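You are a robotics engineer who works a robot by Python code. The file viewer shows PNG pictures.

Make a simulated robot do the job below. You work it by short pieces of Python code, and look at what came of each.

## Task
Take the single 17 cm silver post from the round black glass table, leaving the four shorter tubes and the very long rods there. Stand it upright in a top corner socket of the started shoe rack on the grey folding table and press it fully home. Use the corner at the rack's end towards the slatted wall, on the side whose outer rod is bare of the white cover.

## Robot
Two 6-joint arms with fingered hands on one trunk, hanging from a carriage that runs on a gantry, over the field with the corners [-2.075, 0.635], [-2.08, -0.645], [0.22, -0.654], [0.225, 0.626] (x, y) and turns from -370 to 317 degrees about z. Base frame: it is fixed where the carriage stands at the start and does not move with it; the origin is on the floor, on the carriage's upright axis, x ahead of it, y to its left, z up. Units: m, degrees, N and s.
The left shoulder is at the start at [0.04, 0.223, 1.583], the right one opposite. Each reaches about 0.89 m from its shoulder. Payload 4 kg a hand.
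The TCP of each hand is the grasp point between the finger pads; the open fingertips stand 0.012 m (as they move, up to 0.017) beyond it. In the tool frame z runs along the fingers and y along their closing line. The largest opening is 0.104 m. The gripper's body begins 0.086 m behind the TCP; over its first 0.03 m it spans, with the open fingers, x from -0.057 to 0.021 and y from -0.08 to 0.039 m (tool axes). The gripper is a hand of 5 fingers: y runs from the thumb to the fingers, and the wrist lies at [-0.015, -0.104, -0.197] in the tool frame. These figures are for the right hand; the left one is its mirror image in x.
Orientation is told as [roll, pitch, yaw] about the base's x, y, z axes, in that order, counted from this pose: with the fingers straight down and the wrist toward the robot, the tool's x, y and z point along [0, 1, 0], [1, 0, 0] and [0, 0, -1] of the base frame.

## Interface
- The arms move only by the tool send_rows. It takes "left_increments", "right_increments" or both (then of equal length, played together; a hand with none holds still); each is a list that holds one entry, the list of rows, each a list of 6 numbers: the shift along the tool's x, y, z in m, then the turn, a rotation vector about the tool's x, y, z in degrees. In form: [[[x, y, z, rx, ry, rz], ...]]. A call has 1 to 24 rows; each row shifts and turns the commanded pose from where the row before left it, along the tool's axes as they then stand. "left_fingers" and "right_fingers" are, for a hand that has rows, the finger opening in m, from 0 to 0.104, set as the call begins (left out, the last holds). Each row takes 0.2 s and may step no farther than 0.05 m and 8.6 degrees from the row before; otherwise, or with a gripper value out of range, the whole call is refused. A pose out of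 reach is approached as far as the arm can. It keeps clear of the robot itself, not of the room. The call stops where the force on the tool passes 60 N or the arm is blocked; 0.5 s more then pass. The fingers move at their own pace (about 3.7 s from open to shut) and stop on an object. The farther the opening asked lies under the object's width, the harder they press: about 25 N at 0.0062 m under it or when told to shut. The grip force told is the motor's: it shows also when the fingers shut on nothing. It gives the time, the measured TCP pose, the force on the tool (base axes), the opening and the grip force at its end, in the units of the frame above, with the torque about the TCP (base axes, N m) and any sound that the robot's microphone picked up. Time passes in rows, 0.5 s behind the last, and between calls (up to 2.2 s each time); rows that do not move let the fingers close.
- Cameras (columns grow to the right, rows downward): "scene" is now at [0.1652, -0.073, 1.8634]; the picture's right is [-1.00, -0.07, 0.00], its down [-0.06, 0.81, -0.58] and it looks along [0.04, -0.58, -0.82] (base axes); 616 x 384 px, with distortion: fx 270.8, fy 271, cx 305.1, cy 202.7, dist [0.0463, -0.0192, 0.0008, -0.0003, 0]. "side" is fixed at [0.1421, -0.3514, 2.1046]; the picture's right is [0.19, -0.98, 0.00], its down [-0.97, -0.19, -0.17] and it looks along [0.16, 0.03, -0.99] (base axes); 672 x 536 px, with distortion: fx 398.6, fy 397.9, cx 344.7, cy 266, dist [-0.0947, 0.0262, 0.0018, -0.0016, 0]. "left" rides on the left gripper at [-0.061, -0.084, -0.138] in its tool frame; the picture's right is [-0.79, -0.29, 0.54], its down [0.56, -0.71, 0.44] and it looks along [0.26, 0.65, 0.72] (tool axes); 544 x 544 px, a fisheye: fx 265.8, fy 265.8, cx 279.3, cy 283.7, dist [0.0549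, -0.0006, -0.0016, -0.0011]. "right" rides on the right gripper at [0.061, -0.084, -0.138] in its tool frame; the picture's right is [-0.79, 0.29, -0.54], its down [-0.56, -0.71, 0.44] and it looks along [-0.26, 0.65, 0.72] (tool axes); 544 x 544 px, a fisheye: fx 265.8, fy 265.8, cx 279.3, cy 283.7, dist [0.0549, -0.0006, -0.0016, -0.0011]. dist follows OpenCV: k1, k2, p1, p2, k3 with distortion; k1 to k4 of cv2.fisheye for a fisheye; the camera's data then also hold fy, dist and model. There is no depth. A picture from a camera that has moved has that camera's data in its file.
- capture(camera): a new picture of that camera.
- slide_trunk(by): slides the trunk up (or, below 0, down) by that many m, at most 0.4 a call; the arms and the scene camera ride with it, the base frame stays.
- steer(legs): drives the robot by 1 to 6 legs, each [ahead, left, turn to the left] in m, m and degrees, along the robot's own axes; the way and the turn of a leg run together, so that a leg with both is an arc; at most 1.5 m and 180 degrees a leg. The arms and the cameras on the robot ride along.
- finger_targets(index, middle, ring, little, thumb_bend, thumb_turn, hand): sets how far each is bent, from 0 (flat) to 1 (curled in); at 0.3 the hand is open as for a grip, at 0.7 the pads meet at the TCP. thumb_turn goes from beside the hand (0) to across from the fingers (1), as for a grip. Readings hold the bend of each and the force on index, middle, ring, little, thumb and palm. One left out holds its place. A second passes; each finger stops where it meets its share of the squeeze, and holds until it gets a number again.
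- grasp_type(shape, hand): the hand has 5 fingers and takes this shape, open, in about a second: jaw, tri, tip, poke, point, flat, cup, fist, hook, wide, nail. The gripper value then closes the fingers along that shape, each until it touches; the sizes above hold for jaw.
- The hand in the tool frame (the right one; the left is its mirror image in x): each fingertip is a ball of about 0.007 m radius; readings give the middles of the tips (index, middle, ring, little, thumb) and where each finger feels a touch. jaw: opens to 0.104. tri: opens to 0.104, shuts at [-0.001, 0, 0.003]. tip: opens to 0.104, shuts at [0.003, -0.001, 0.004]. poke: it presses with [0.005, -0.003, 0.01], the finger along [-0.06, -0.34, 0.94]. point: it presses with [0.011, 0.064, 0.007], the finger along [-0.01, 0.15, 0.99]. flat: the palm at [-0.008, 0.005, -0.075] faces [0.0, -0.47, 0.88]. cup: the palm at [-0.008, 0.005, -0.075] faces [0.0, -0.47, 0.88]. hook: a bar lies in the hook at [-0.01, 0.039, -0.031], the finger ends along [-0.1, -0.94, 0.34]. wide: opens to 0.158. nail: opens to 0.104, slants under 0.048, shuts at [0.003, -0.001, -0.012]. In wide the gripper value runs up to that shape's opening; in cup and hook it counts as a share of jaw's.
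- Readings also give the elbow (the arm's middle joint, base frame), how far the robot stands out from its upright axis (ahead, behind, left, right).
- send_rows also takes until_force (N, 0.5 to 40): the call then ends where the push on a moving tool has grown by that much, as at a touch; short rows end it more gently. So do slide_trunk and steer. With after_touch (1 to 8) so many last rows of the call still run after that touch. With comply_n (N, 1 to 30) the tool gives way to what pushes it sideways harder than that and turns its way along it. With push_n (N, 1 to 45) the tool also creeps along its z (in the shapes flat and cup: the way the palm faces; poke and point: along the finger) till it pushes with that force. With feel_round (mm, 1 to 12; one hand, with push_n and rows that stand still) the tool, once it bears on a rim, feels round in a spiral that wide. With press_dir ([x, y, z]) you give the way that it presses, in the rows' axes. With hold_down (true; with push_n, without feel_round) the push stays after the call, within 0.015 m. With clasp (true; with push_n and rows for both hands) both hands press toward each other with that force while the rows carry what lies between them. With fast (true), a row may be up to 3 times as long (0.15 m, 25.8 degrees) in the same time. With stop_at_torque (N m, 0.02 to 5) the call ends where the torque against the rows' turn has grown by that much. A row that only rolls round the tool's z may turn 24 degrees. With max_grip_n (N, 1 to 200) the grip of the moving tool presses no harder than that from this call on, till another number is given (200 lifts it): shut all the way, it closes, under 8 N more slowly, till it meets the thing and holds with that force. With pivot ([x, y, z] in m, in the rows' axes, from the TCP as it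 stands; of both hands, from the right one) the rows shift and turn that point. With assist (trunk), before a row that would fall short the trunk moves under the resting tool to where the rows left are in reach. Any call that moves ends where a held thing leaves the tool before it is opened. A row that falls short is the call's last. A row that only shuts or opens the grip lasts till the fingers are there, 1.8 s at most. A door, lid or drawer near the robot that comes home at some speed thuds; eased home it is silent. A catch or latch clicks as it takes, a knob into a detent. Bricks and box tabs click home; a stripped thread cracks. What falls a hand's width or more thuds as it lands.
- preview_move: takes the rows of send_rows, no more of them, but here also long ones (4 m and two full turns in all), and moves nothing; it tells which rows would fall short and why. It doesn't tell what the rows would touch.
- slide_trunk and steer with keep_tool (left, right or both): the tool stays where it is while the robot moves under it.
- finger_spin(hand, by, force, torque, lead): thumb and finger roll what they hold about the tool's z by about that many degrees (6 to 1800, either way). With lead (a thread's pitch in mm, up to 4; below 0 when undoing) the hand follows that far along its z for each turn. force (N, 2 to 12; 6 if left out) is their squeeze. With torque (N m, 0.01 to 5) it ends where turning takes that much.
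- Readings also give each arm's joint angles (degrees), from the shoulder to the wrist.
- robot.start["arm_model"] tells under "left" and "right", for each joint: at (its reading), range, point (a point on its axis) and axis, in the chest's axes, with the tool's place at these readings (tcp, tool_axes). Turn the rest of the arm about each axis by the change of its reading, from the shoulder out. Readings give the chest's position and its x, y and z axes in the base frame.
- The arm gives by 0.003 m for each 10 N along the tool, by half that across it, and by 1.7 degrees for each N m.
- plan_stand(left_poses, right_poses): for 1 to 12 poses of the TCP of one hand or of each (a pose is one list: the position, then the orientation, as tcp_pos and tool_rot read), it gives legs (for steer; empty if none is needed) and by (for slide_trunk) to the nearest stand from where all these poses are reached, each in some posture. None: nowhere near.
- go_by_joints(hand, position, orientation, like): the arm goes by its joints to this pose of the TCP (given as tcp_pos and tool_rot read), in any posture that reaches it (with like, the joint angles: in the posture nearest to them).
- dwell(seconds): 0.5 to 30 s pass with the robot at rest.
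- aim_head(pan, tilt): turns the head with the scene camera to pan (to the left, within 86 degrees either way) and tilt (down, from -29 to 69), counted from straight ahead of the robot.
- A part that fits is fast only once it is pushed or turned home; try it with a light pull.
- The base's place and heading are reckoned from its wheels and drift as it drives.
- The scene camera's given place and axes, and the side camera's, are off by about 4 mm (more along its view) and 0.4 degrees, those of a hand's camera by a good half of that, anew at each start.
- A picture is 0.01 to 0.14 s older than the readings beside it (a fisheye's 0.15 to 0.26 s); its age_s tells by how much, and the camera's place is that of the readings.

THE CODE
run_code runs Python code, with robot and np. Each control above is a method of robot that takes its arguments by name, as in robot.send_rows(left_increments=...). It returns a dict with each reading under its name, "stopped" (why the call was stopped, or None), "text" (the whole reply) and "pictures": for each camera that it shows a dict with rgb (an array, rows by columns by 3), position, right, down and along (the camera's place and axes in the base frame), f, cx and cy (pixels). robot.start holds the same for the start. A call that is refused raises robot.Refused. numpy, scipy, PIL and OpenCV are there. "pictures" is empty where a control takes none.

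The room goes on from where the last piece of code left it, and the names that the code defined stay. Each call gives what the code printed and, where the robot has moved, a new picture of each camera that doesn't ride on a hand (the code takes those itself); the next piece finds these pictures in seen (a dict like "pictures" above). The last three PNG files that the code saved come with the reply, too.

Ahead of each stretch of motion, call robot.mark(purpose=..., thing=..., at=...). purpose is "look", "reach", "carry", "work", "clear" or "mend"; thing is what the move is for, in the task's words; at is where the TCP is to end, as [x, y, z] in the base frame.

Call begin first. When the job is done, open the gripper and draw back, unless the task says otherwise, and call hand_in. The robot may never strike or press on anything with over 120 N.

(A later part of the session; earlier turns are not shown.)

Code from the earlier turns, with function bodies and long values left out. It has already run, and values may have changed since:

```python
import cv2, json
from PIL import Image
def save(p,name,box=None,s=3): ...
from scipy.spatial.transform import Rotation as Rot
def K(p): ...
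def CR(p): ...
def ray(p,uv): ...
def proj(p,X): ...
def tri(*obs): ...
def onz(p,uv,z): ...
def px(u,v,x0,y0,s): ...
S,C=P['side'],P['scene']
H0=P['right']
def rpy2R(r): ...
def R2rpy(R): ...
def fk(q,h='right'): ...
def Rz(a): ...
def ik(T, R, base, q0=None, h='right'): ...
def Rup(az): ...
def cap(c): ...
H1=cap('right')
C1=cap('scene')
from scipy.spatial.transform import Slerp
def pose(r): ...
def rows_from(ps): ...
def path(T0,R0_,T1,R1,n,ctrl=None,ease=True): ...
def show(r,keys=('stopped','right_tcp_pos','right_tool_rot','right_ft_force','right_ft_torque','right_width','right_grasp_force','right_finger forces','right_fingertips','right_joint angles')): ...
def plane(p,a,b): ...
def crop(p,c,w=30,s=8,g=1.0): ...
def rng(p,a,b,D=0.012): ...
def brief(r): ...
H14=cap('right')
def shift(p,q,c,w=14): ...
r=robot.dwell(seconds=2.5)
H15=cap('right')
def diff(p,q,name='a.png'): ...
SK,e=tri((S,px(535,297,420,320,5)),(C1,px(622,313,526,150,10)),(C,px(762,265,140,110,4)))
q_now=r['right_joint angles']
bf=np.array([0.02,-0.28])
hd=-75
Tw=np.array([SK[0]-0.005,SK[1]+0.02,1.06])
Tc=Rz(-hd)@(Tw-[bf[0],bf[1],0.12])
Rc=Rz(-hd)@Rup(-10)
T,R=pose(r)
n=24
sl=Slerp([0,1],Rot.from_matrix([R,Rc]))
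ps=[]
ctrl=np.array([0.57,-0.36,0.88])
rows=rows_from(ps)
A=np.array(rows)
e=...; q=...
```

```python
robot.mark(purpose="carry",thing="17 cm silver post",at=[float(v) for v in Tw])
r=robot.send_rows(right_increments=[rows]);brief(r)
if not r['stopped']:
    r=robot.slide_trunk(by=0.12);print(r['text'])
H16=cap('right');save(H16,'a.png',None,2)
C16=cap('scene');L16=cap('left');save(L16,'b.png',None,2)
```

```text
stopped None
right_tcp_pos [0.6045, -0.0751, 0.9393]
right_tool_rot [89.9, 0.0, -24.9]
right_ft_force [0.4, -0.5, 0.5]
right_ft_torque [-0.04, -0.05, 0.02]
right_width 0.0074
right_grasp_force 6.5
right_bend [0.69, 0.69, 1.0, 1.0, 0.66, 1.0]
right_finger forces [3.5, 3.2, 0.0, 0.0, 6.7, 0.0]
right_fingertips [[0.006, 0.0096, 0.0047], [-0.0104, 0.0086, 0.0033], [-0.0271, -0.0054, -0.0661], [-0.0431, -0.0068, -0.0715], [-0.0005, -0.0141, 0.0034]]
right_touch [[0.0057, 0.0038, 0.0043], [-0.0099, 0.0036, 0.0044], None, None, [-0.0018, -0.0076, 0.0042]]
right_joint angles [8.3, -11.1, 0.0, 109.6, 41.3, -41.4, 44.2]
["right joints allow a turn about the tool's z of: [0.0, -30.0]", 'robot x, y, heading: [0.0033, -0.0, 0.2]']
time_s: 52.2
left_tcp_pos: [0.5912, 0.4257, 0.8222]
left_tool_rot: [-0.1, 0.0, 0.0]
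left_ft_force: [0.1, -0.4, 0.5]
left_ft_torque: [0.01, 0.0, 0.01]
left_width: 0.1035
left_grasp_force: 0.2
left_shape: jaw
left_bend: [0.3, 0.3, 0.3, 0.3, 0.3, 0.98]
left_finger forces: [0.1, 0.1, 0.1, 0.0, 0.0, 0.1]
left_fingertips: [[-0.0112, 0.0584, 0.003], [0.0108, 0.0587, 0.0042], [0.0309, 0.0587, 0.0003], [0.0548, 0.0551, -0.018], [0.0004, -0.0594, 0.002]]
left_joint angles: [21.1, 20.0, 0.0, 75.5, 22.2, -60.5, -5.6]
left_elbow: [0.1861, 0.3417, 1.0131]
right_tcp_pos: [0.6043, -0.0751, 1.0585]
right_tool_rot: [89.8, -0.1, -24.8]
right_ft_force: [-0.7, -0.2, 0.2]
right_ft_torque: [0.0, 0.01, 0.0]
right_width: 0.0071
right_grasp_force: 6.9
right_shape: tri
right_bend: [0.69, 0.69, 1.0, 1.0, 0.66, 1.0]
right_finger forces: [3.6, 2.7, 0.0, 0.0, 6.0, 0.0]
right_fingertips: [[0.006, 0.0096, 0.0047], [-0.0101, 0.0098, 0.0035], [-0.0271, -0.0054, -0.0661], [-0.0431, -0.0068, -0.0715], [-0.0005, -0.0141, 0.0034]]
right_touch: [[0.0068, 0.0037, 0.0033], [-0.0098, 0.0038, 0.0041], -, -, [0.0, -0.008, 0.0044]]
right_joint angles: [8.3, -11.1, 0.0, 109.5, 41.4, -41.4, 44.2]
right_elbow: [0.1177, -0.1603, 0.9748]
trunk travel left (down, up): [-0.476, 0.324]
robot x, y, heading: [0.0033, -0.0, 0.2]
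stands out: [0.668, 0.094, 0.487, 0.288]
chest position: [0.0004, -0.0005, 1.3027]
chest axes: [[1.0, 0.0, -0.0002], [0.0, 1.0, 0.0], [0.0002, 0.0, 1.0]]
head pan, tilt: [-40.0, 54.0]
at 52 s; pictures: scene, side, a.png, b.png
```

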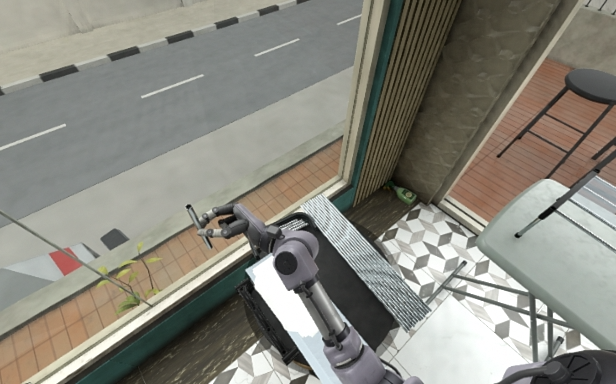

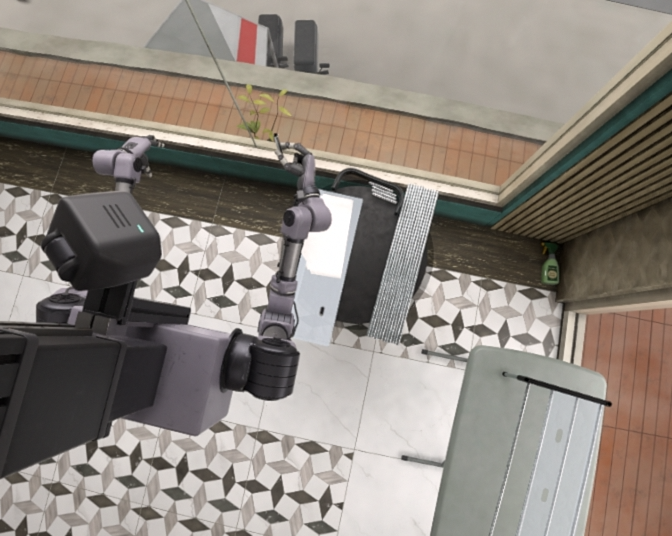

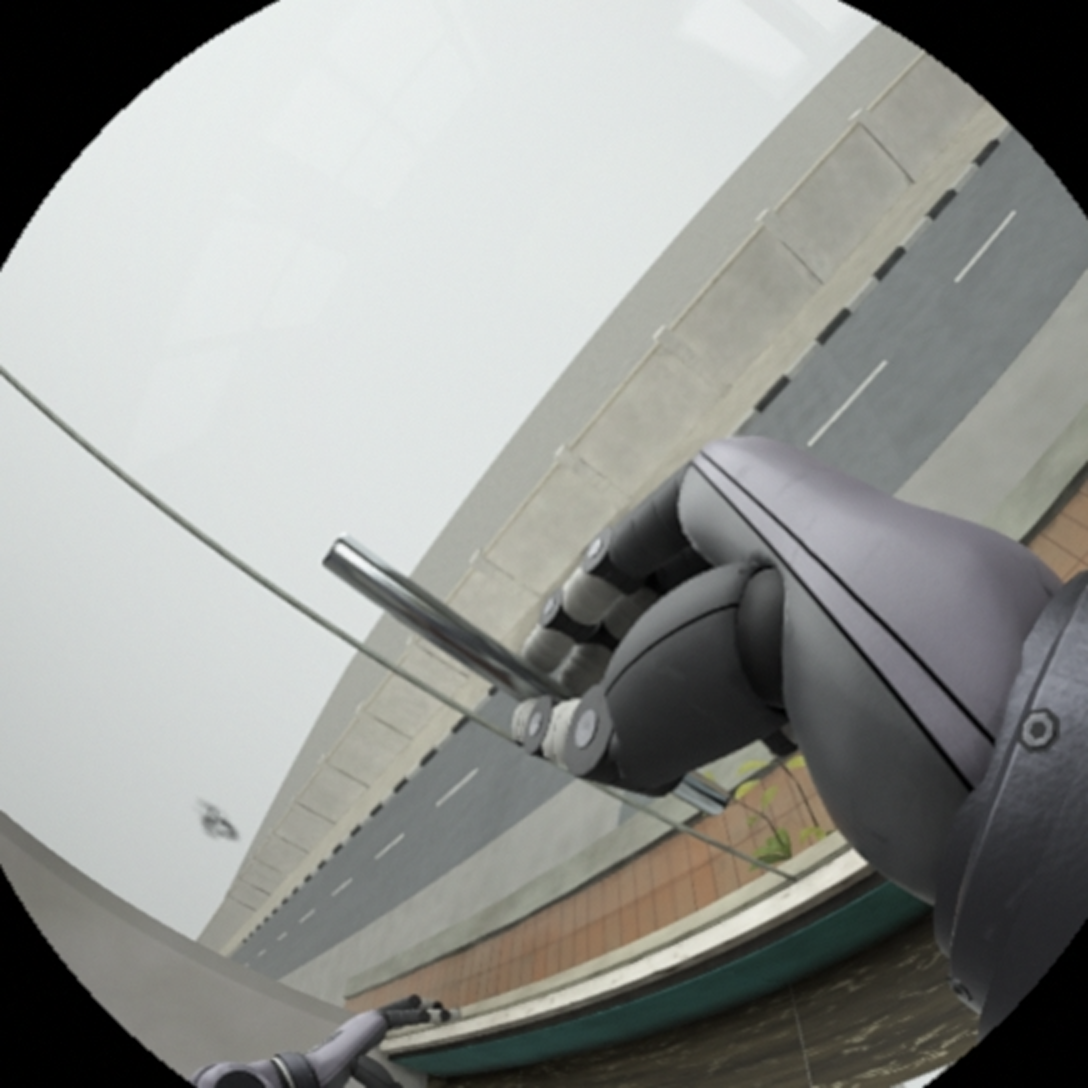

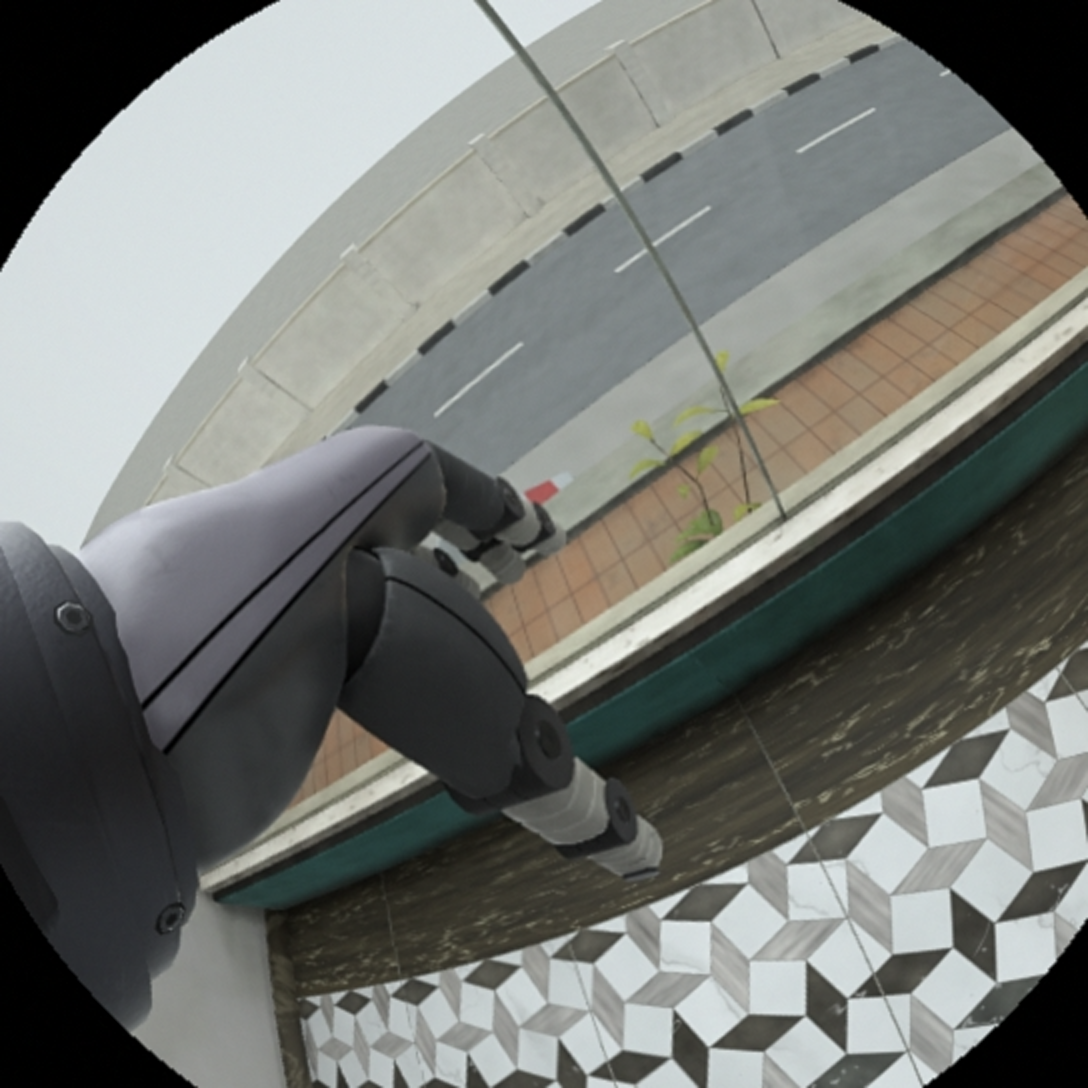

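```python
S16=cap('side');T16,R16=pose(r)
x0,y0,h0=r['robot x, y, heading'];th=np.radians(hd-h0)
V=np.array([[np.sin(th)/th,-(1-np.cos(th))/th],[(1-np.cos(th))/th,np.sin(th)/th]])
al=np.linalg.solve(V,Rz(-h0)[:2,:2]@(bf-[0,0]));print(al)
r=robot.steer(legs=[[float(al[0]),float(al[1]),float(hd)]]);print(r['text'])
H17=cap('right');save(H17,'a.png',None,2)
C17=cap('scene');save(C17,'b.png',(140,160,320,320),6)
```

```text
[ 0.2    -0.2262]
time_s: 55.9
left_tcp_pos: [0.5875, -0.7399, 0.8236]
left_tool_rot: [0.0, -0.1, -75.2]
left_ft_force: [-0.5, 0.5, 0.2]
left_ft_torque: [-0.02, 0.02, 0.0]
left_width: 0.1038
left_grasp_force: 0.0
left_shape: jaw
left_bend: [0.3, 0.3, 0.3, 0.3, 0.3, 0.98]
left_finger forces: [0.0, 0.0, 0.0, 0.1, 0.1, 0.0]
left_fingertips: [[-0.0112, 0.0584, 0.003], [0.0108, 0.0587, 0.0042], [0.0309, 0.0587, 0.0003], [0.0548, 0.0551, -0.018], [0.0004, -0.0594, 0.002]]
left_joint angles: [21.1, 20.1, 0.0, 75.6, 22.2, -60.6, -5.6]
left_elbow: [0.4017, -0.3681, 1.0136]
right_tcp_pos: [0.106, -0.8803, 1.059]
right_tool_rot: [89.9, 0.0, -100.1]
right_ft_force: [-0.3, 0.5, 0.1]
right_ft_torque: [-0.02, 0.03, 0.0]
right_width: 0.0071
right_grasp_force: 6.9
right_shape: tri
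right_bend: [0.69, 0.69, 1.0, 1.0, 0.66, 1.0]
right_finger forces: [3.5, 2.7, 0.0, 0.0, 6.1, 0.0]
right_fingertips: [[0.006, 0.0096, 0.0047], [-0.0101, 0.0098, 0.0035], [-0.0271, -0.0054, -0.0661], [-0.0431, -0.0068, -0.0715], [-0.0005, -0.0141, 0.0034]]
right_touch: [[0.0062, 0.0042, 0.0042], [-0.0101, 0.0033, 0.0041], -, -, [-0.0015, -0.0084, 0.0037]]
right_joint angles: [8.4, -11.1, 0.0, 109.4, 41.4, -41.4, 44.2]
right_elbow: [-0.0952, -0.4305, 0.9728]
trunk travel left (down, up): [-0.476, 0.324]
robot x, y, heading: [0.0242, -0.2802, -75.1]
stands out: [0.668, 0.094, 0.488, 0.288]
chest position: [0.024, -0.2762, 1.3022]
chest axes: [[0.2558, -0.9667, -0.0002], [0.9667, 0.2558, 0.0002], [-0.0001, -0.0003, 1.0]]
head pan, tilt: [-40.0, 54.0]
cut short: leg 1
at 56 s; pictures: scene, side, a.png, b.png
```

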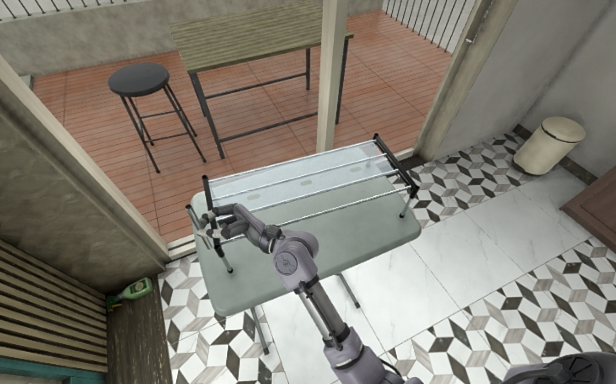

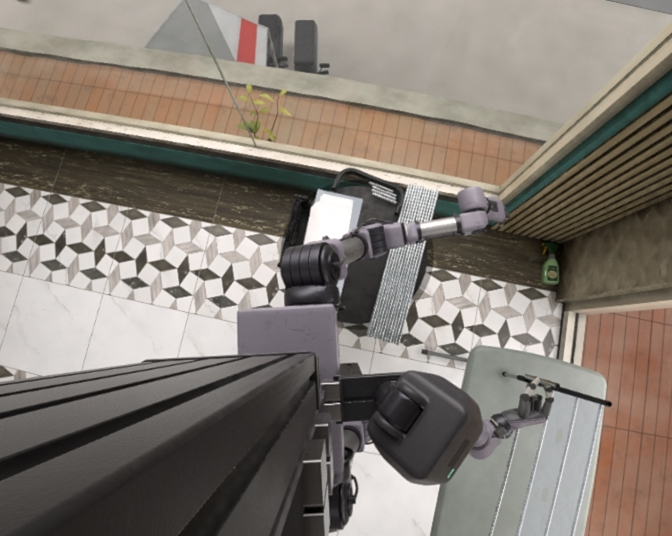

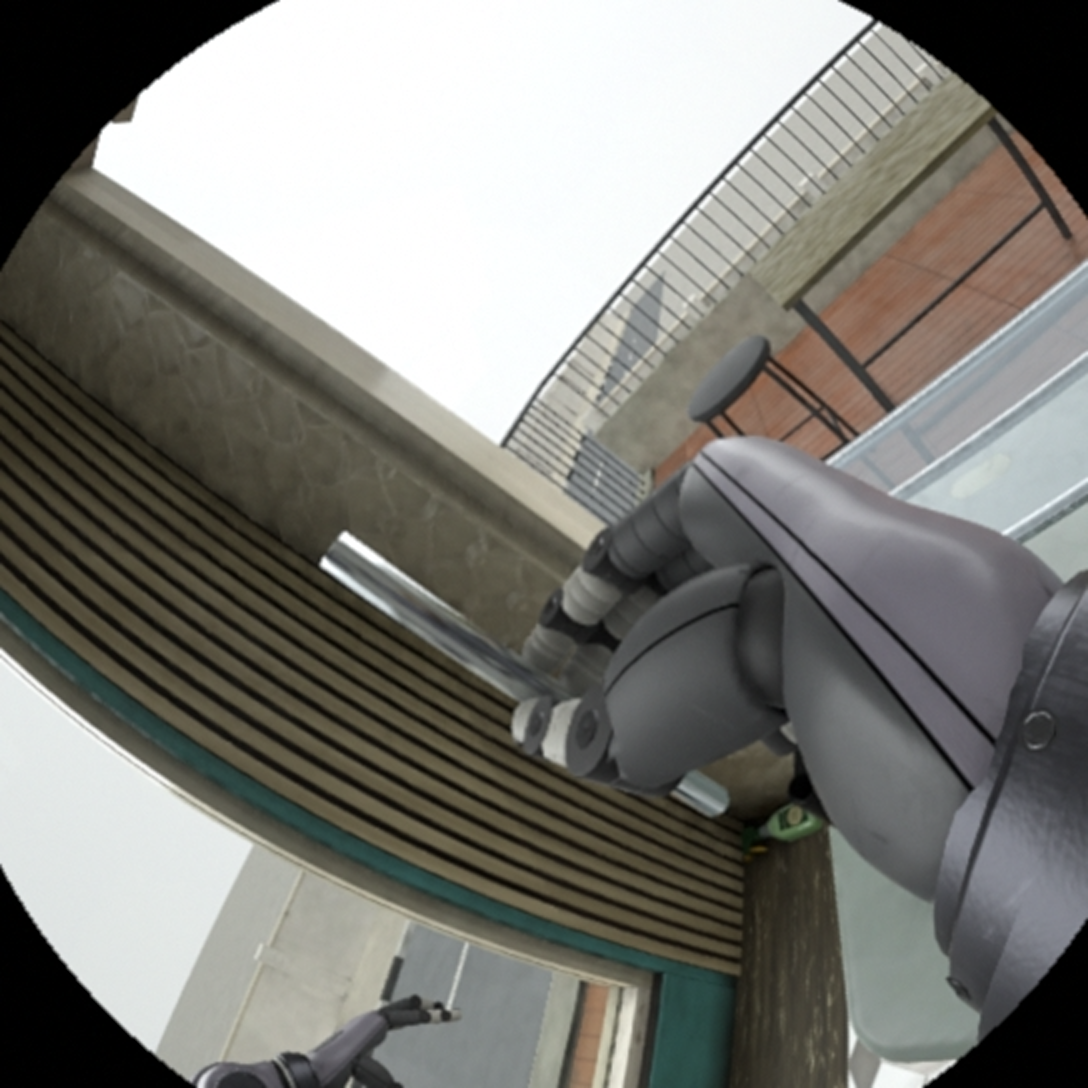

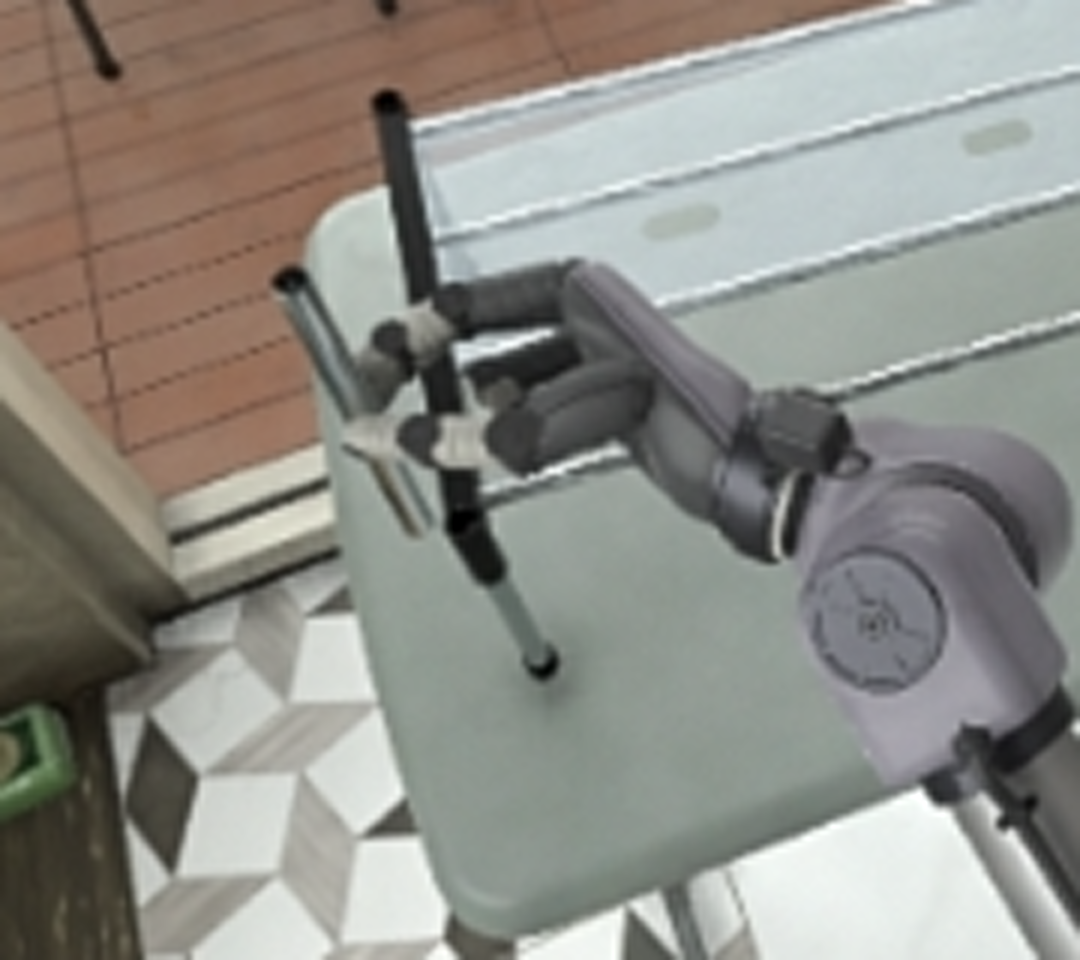

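```python
o=robot.capture(camera='right');print(o['text'][:300]);H17=o['pictures']['right'];C17=cap('scene');S17=cap('side')
T17,R17=pose(r)
def zoom(p,c,name,w=30,s=16,g=0.6):
    im,o=crop(p,c,w,s,g);Image.fromarray(im).save(name);return o
print(zoom(H17,(378,395),'a.png',45,12))
print(zoom(C17,(208,238),'b.png',42,12))
print(zoom(S17,(533,380),'c.png',35,14))
print(R17.T@(H17['position']-T17))
```

```text
taken
(333, 350)
(166, 196)
(498, 345)
[ 0.0614 -0.0829 -0.139 ]
at 56 s; pictures: a.png, b.png, c.png
```

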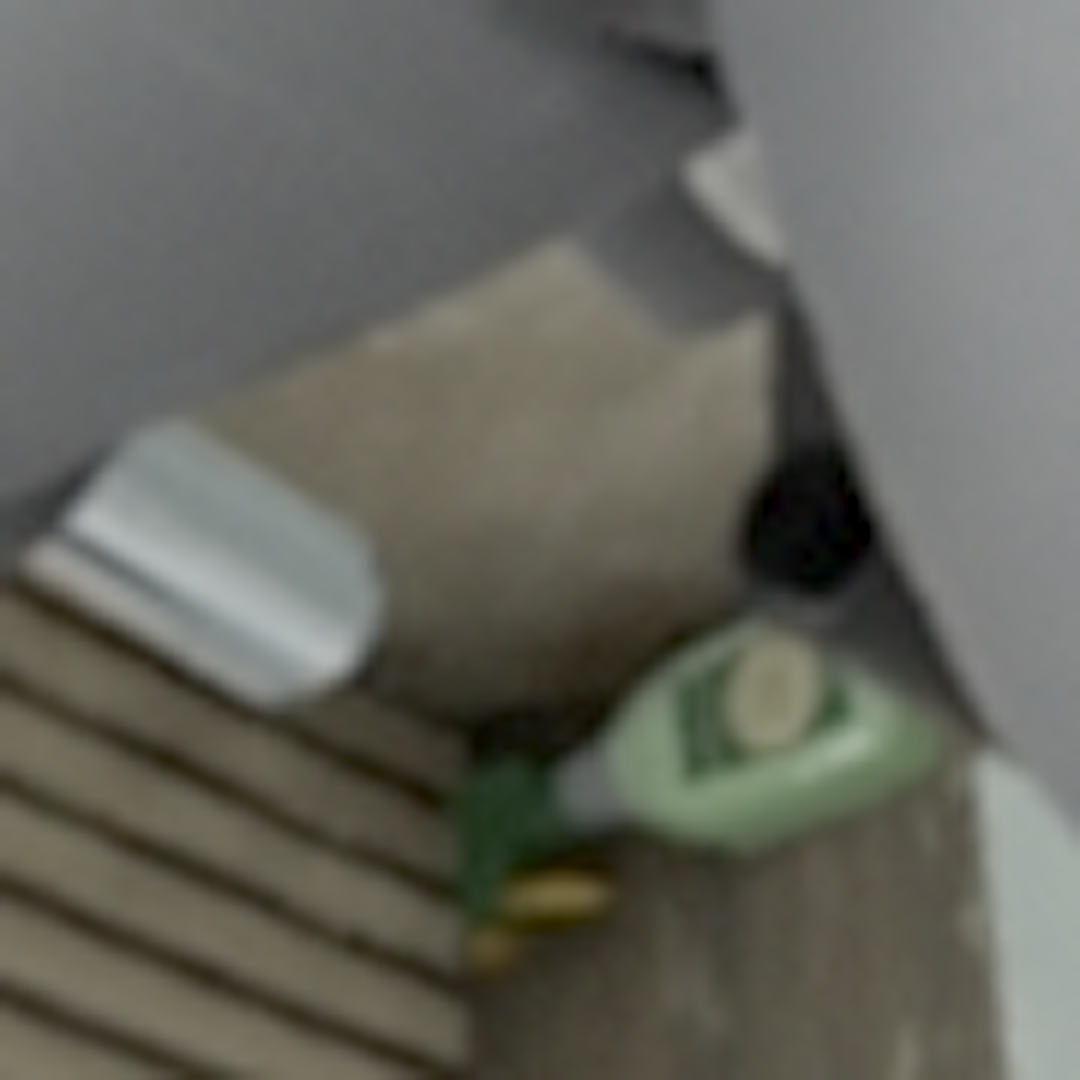

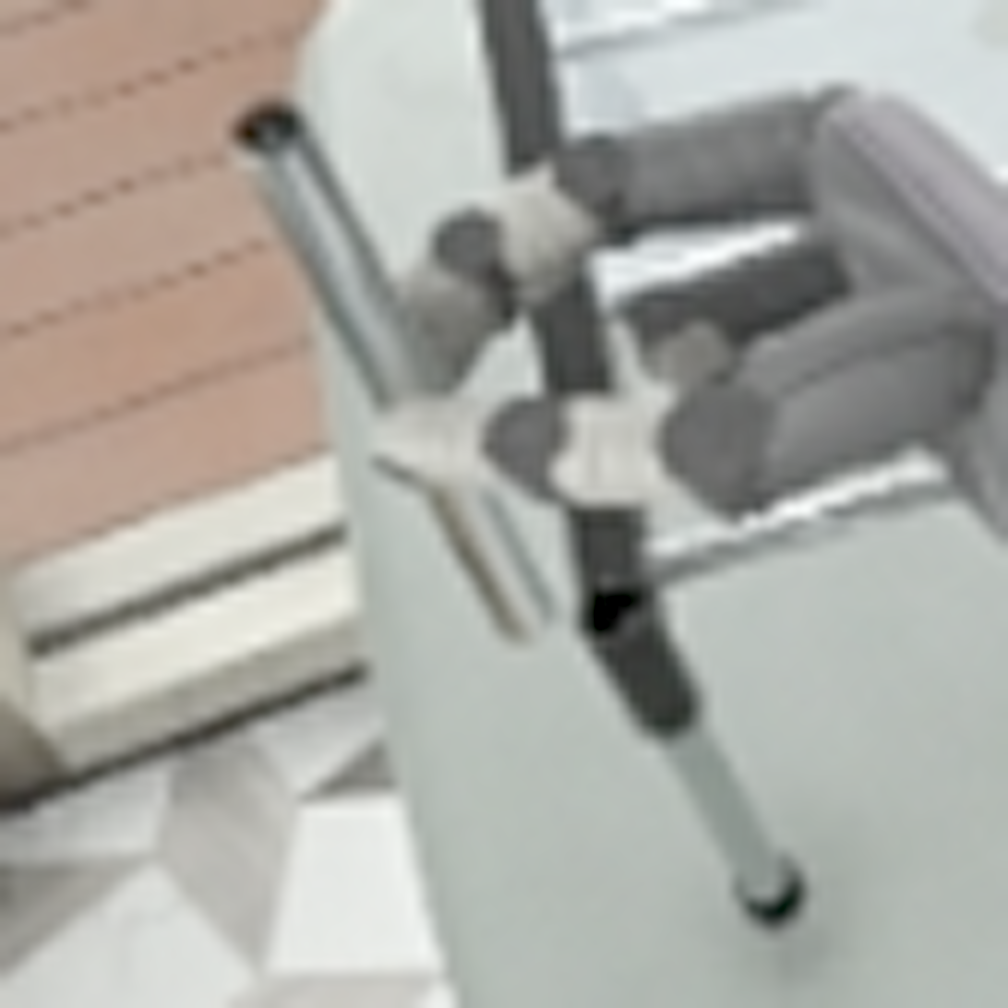

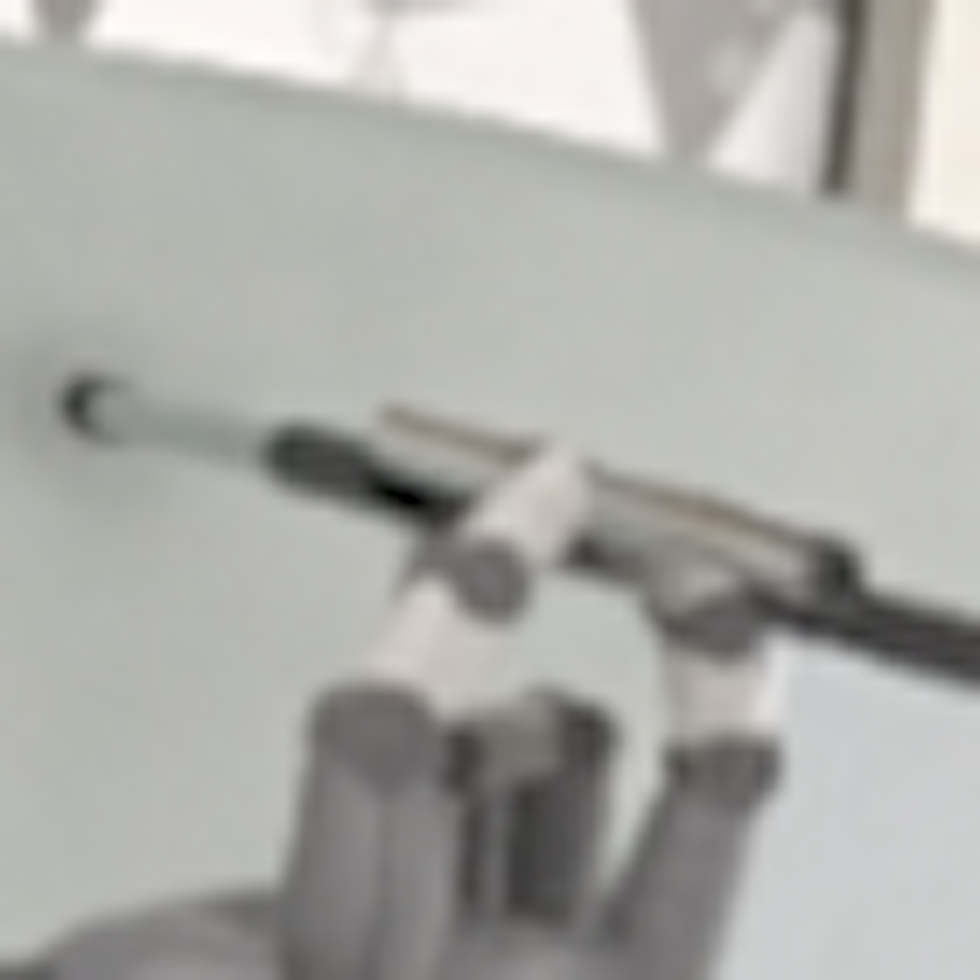

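```python
zoom(H17,(175,280),'a.png',25,20,1)
topH=px(332,548,0,0,2);botH=px(305,620,333,350,12)
topC=px(267,127,166,196,12);botC=px(527,615,166,196,12)
top,e1=tri((H17,topH),(C17,topC));bot,e2=tri((H17,botH),(C17,botC))
sk,e3=tri((H17,px(808,522,333,350,12)),(C17,px(618,610,166,196,12)))
print(top,e1,bot,e2,sk,e3,np.linalg.norm(top-bot))
print([R17.T@(v-T17) for v in (top,bot,sk)])
def ontool(p,uv,T,R,z):
    o,d=ray(p,uv);o=R.T@(o-T);d=R.T@d;return o+d*(z-o[2])/d[2]
for z in (0.003,0.005):
    a=ontool(H17,topH,T17,R17,z-0.0005);b=ontool(H17,botH,T17,R17,z+0.0005);print(a,b,np.linalg.norm(a-b))
    print(' head resid',proj(C17,T17+R17@a)[0]-topC,proj(C17,T17+R17@b)[0]-botC)
    print(' side resid',proj(S17,T17+R17@a)[0]-px(835,572,498,345,14),proj(S17,T17+R17@b)[0]-px(392,437,498,345,14))
def overlay(p,c,circles,name,w=30,s=16,g=0.7,lines=()):
    im,o=crop(p,c,w,s,g);im=im.copy()
    for cen,n,rad,col in circles:
        n=np.array(n,float);n/=np.linalg.norm(n);u=np.cross(n,[1,0.3,0]);u/=np.linalg.norm(u);v=np.cross(n,u)
        t=np.linspace(0,2*np.pi,48);X=cen+rad*(np.outer(np.cos(t),u)+np.outer(np.sin(t),v))
        uv=(proj(p,X)-o+.5)*s-.5
        cv2.polylines(im,[np.round(uv).astype(np.int32)],True,col,1,cv2.LINE_AA)
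    Image.fromarray(im).save(name);return o
up=[0,0,1]
cs=[(top,up,.006,(255,0,0)),(bot,up,.006,(255,0,0)),(sk,up,.0062,(0,255,0)),(sk,up,.0085,(0,255,0)),(sk-[0,0,.055],up,.0085,(0,255,0)),(sk-[0,0,.16],up,.008,(0,255,0))]
overlay(H17,(378,395),cs,'b.png',45,12);overlay(C17,(208,238),cs,'c.png',42,12)
```

```text
[ 0.1114 -0.8818  1.1388] [np.float64(0.00036154222619695165), np.float64(0.0003615422261970037)] [ 0.1173 -0.8806  0.9655] [np.float64(0.0015393813671849194), np.float64(0.0015393813671848596)] [ 0.105  -0.9021  0.9191] [np.float64(0.0013832825143411367), np.float64(0.0013832825143407497)] 0.17338139446843623
[array([0.0798, 0.0005, 0.0054]), array([-0.0935, -0.0017,  0.0113]), array([-0.1399,  0.0217,  0.0031])]
[ 0.0792 -0.0015  0.0025] [-0.0863 -0.0071  0.0035] 0.16562014424586918
 head resid [1.585  0.8225] [2.7513 0.4098]
 side resid [-1.0302  2.1954] [-1.2391  3.378 ]
[ 0.0795 -0.0004  0.0045] [-0.0884 -0.006   0.0055] 0.16794655479459933
 head resid [0.4819 0.5101] [2.128  0.6092]
 side resid [-0.3092  1.5764] [-1.0047  2.7519]
at 56 s; pictures: a.png, b.png, c.png
```

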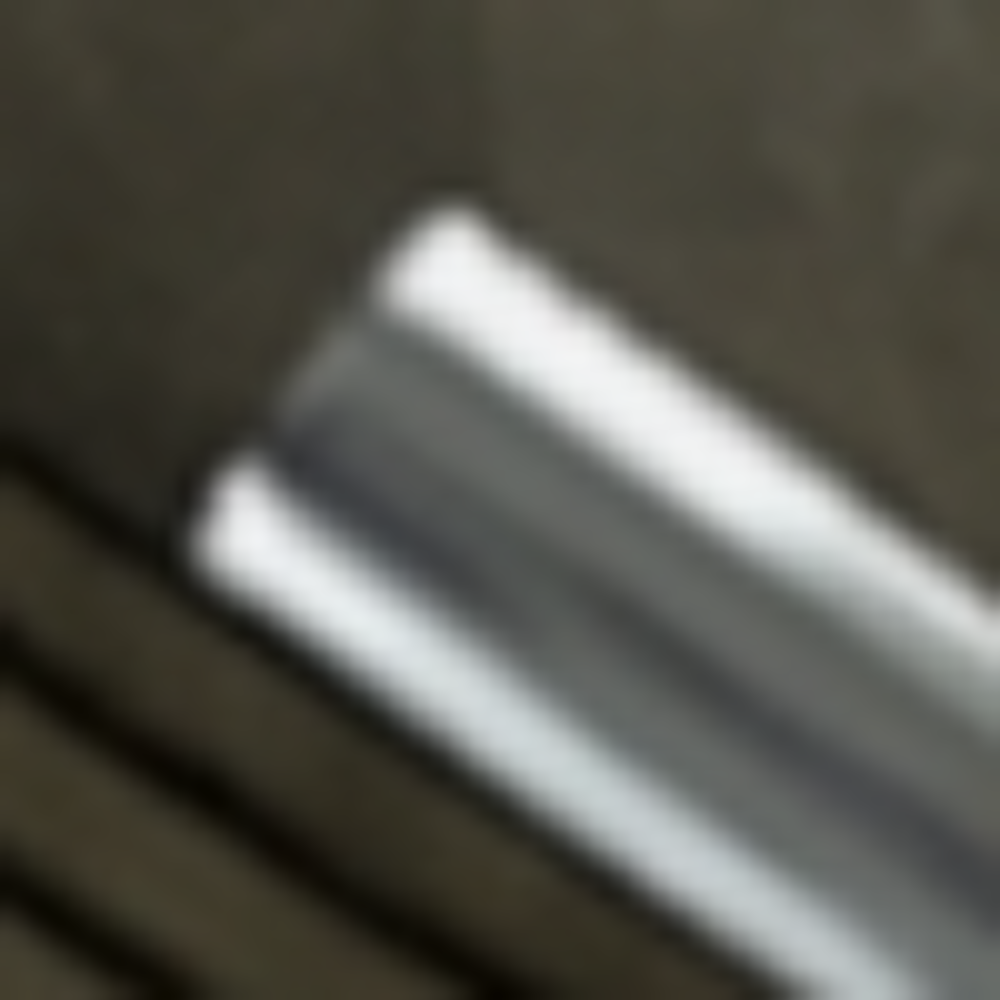

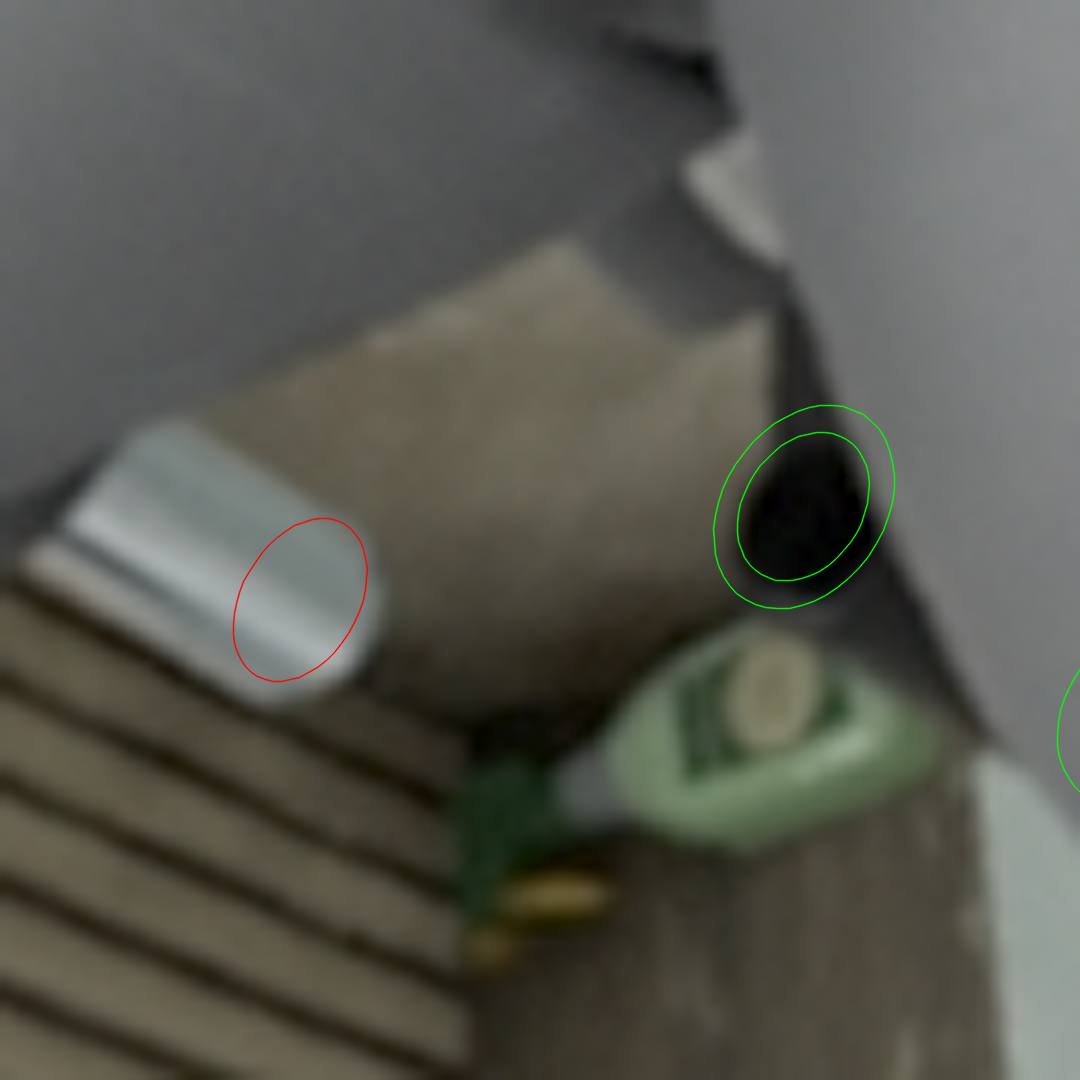

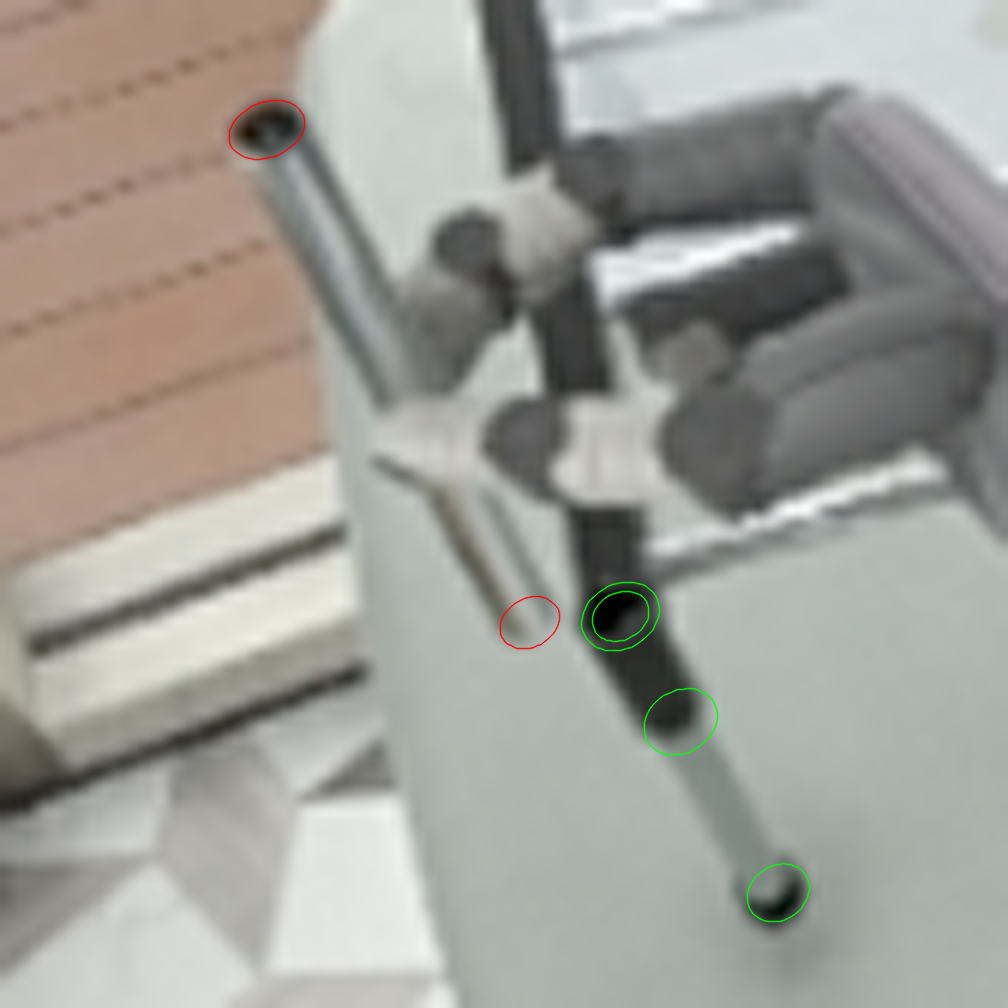

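```python
bt=np.array([-0.091,-0.004,0.008]);axl=np.array([0.17,0.0033,-0.0045]);axl/=np.linalg.norm(axl)
aw=R17@axl;rv=np.cross(aw,[0,0,1]);Rn=Rot.from_rotvec(rv).as_matrix()@R17
b0=T17+R17@bt;b1=b0+np.array([-0.0112,-0.0215,-0.0464+0.008])
Tn=b1-Rn@bt;print(Tn,R2rpy(Rn))
robot.mark(purpose="carry",thing="17 cm silver post",at=[float(v) for v in Tn])
rows=rows_from(path(T17,R17,Tn,Rn,8,ctrl=[Tn[0],Tn[1],1.05]))+[[0]*6]*2
r=robot.send_rows(right_increments=[rows]);brief(r)
H18=cap('right');C18=cap('scene');S18=cap('side');T18,R18=pose(r)
print(zoom(H18,(365,402),'a.png',30,18))
print(zoom(C18,(210,238),'b.png',36,14))
print(zoom(S18,(533,380),'c.png',35,14))
```

```text
[ 0.0973 -0.9005  1.0208] [  88.4839   -1.1115 -100.0863]
stopped None
right_tcp_pos [0.0971, -0.9011, 1.0209]
right_tool_rot [88.2, -1.1, -99.9]
right_ft_force [-0.3, 0.0, -0.6]
right_mean force [-0.16, -0.12, -0.64]
right_ft_torque [0.01, -0.01, -0.01]
right_width 0.0071
right_grasp_force 6.9
right_bend [0.68, 0.69, 1.0, 1.0, 0.66, 1.0]
right_finger forces [2.8, 3.2, 0.1, 0.1, 5.8, 0.1]
right_fingertips [[0.006, 0.0096, 0.0047], [-0.0101, 0.0098, 0.0035], [-0.0271, -0.0054, -0.0661], [-0.0431, -0.0068, -0.0715], [-0.0014, -0.013, 0.0037]]
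right_touch [[0.0059, 0.0039, 0.0043], [-0.0097, 0.0033, 0.0039], None, None, [-0.0008, -0.0085, 0.0038]]
right_joint angles [9.8, -6.4, 0.0, 102.1, 49.0, -36.7, 37.9]
["right joints allow a turn about the tool's z of: [150.0, -20.0]", 'robot x, y, heading: [0.0241, -0.2804, -75.1]']
(335, 372)
(174, 202)
(498, 345)
at 58 s; pictures: scene, side, a.png, b.png, c.png
```

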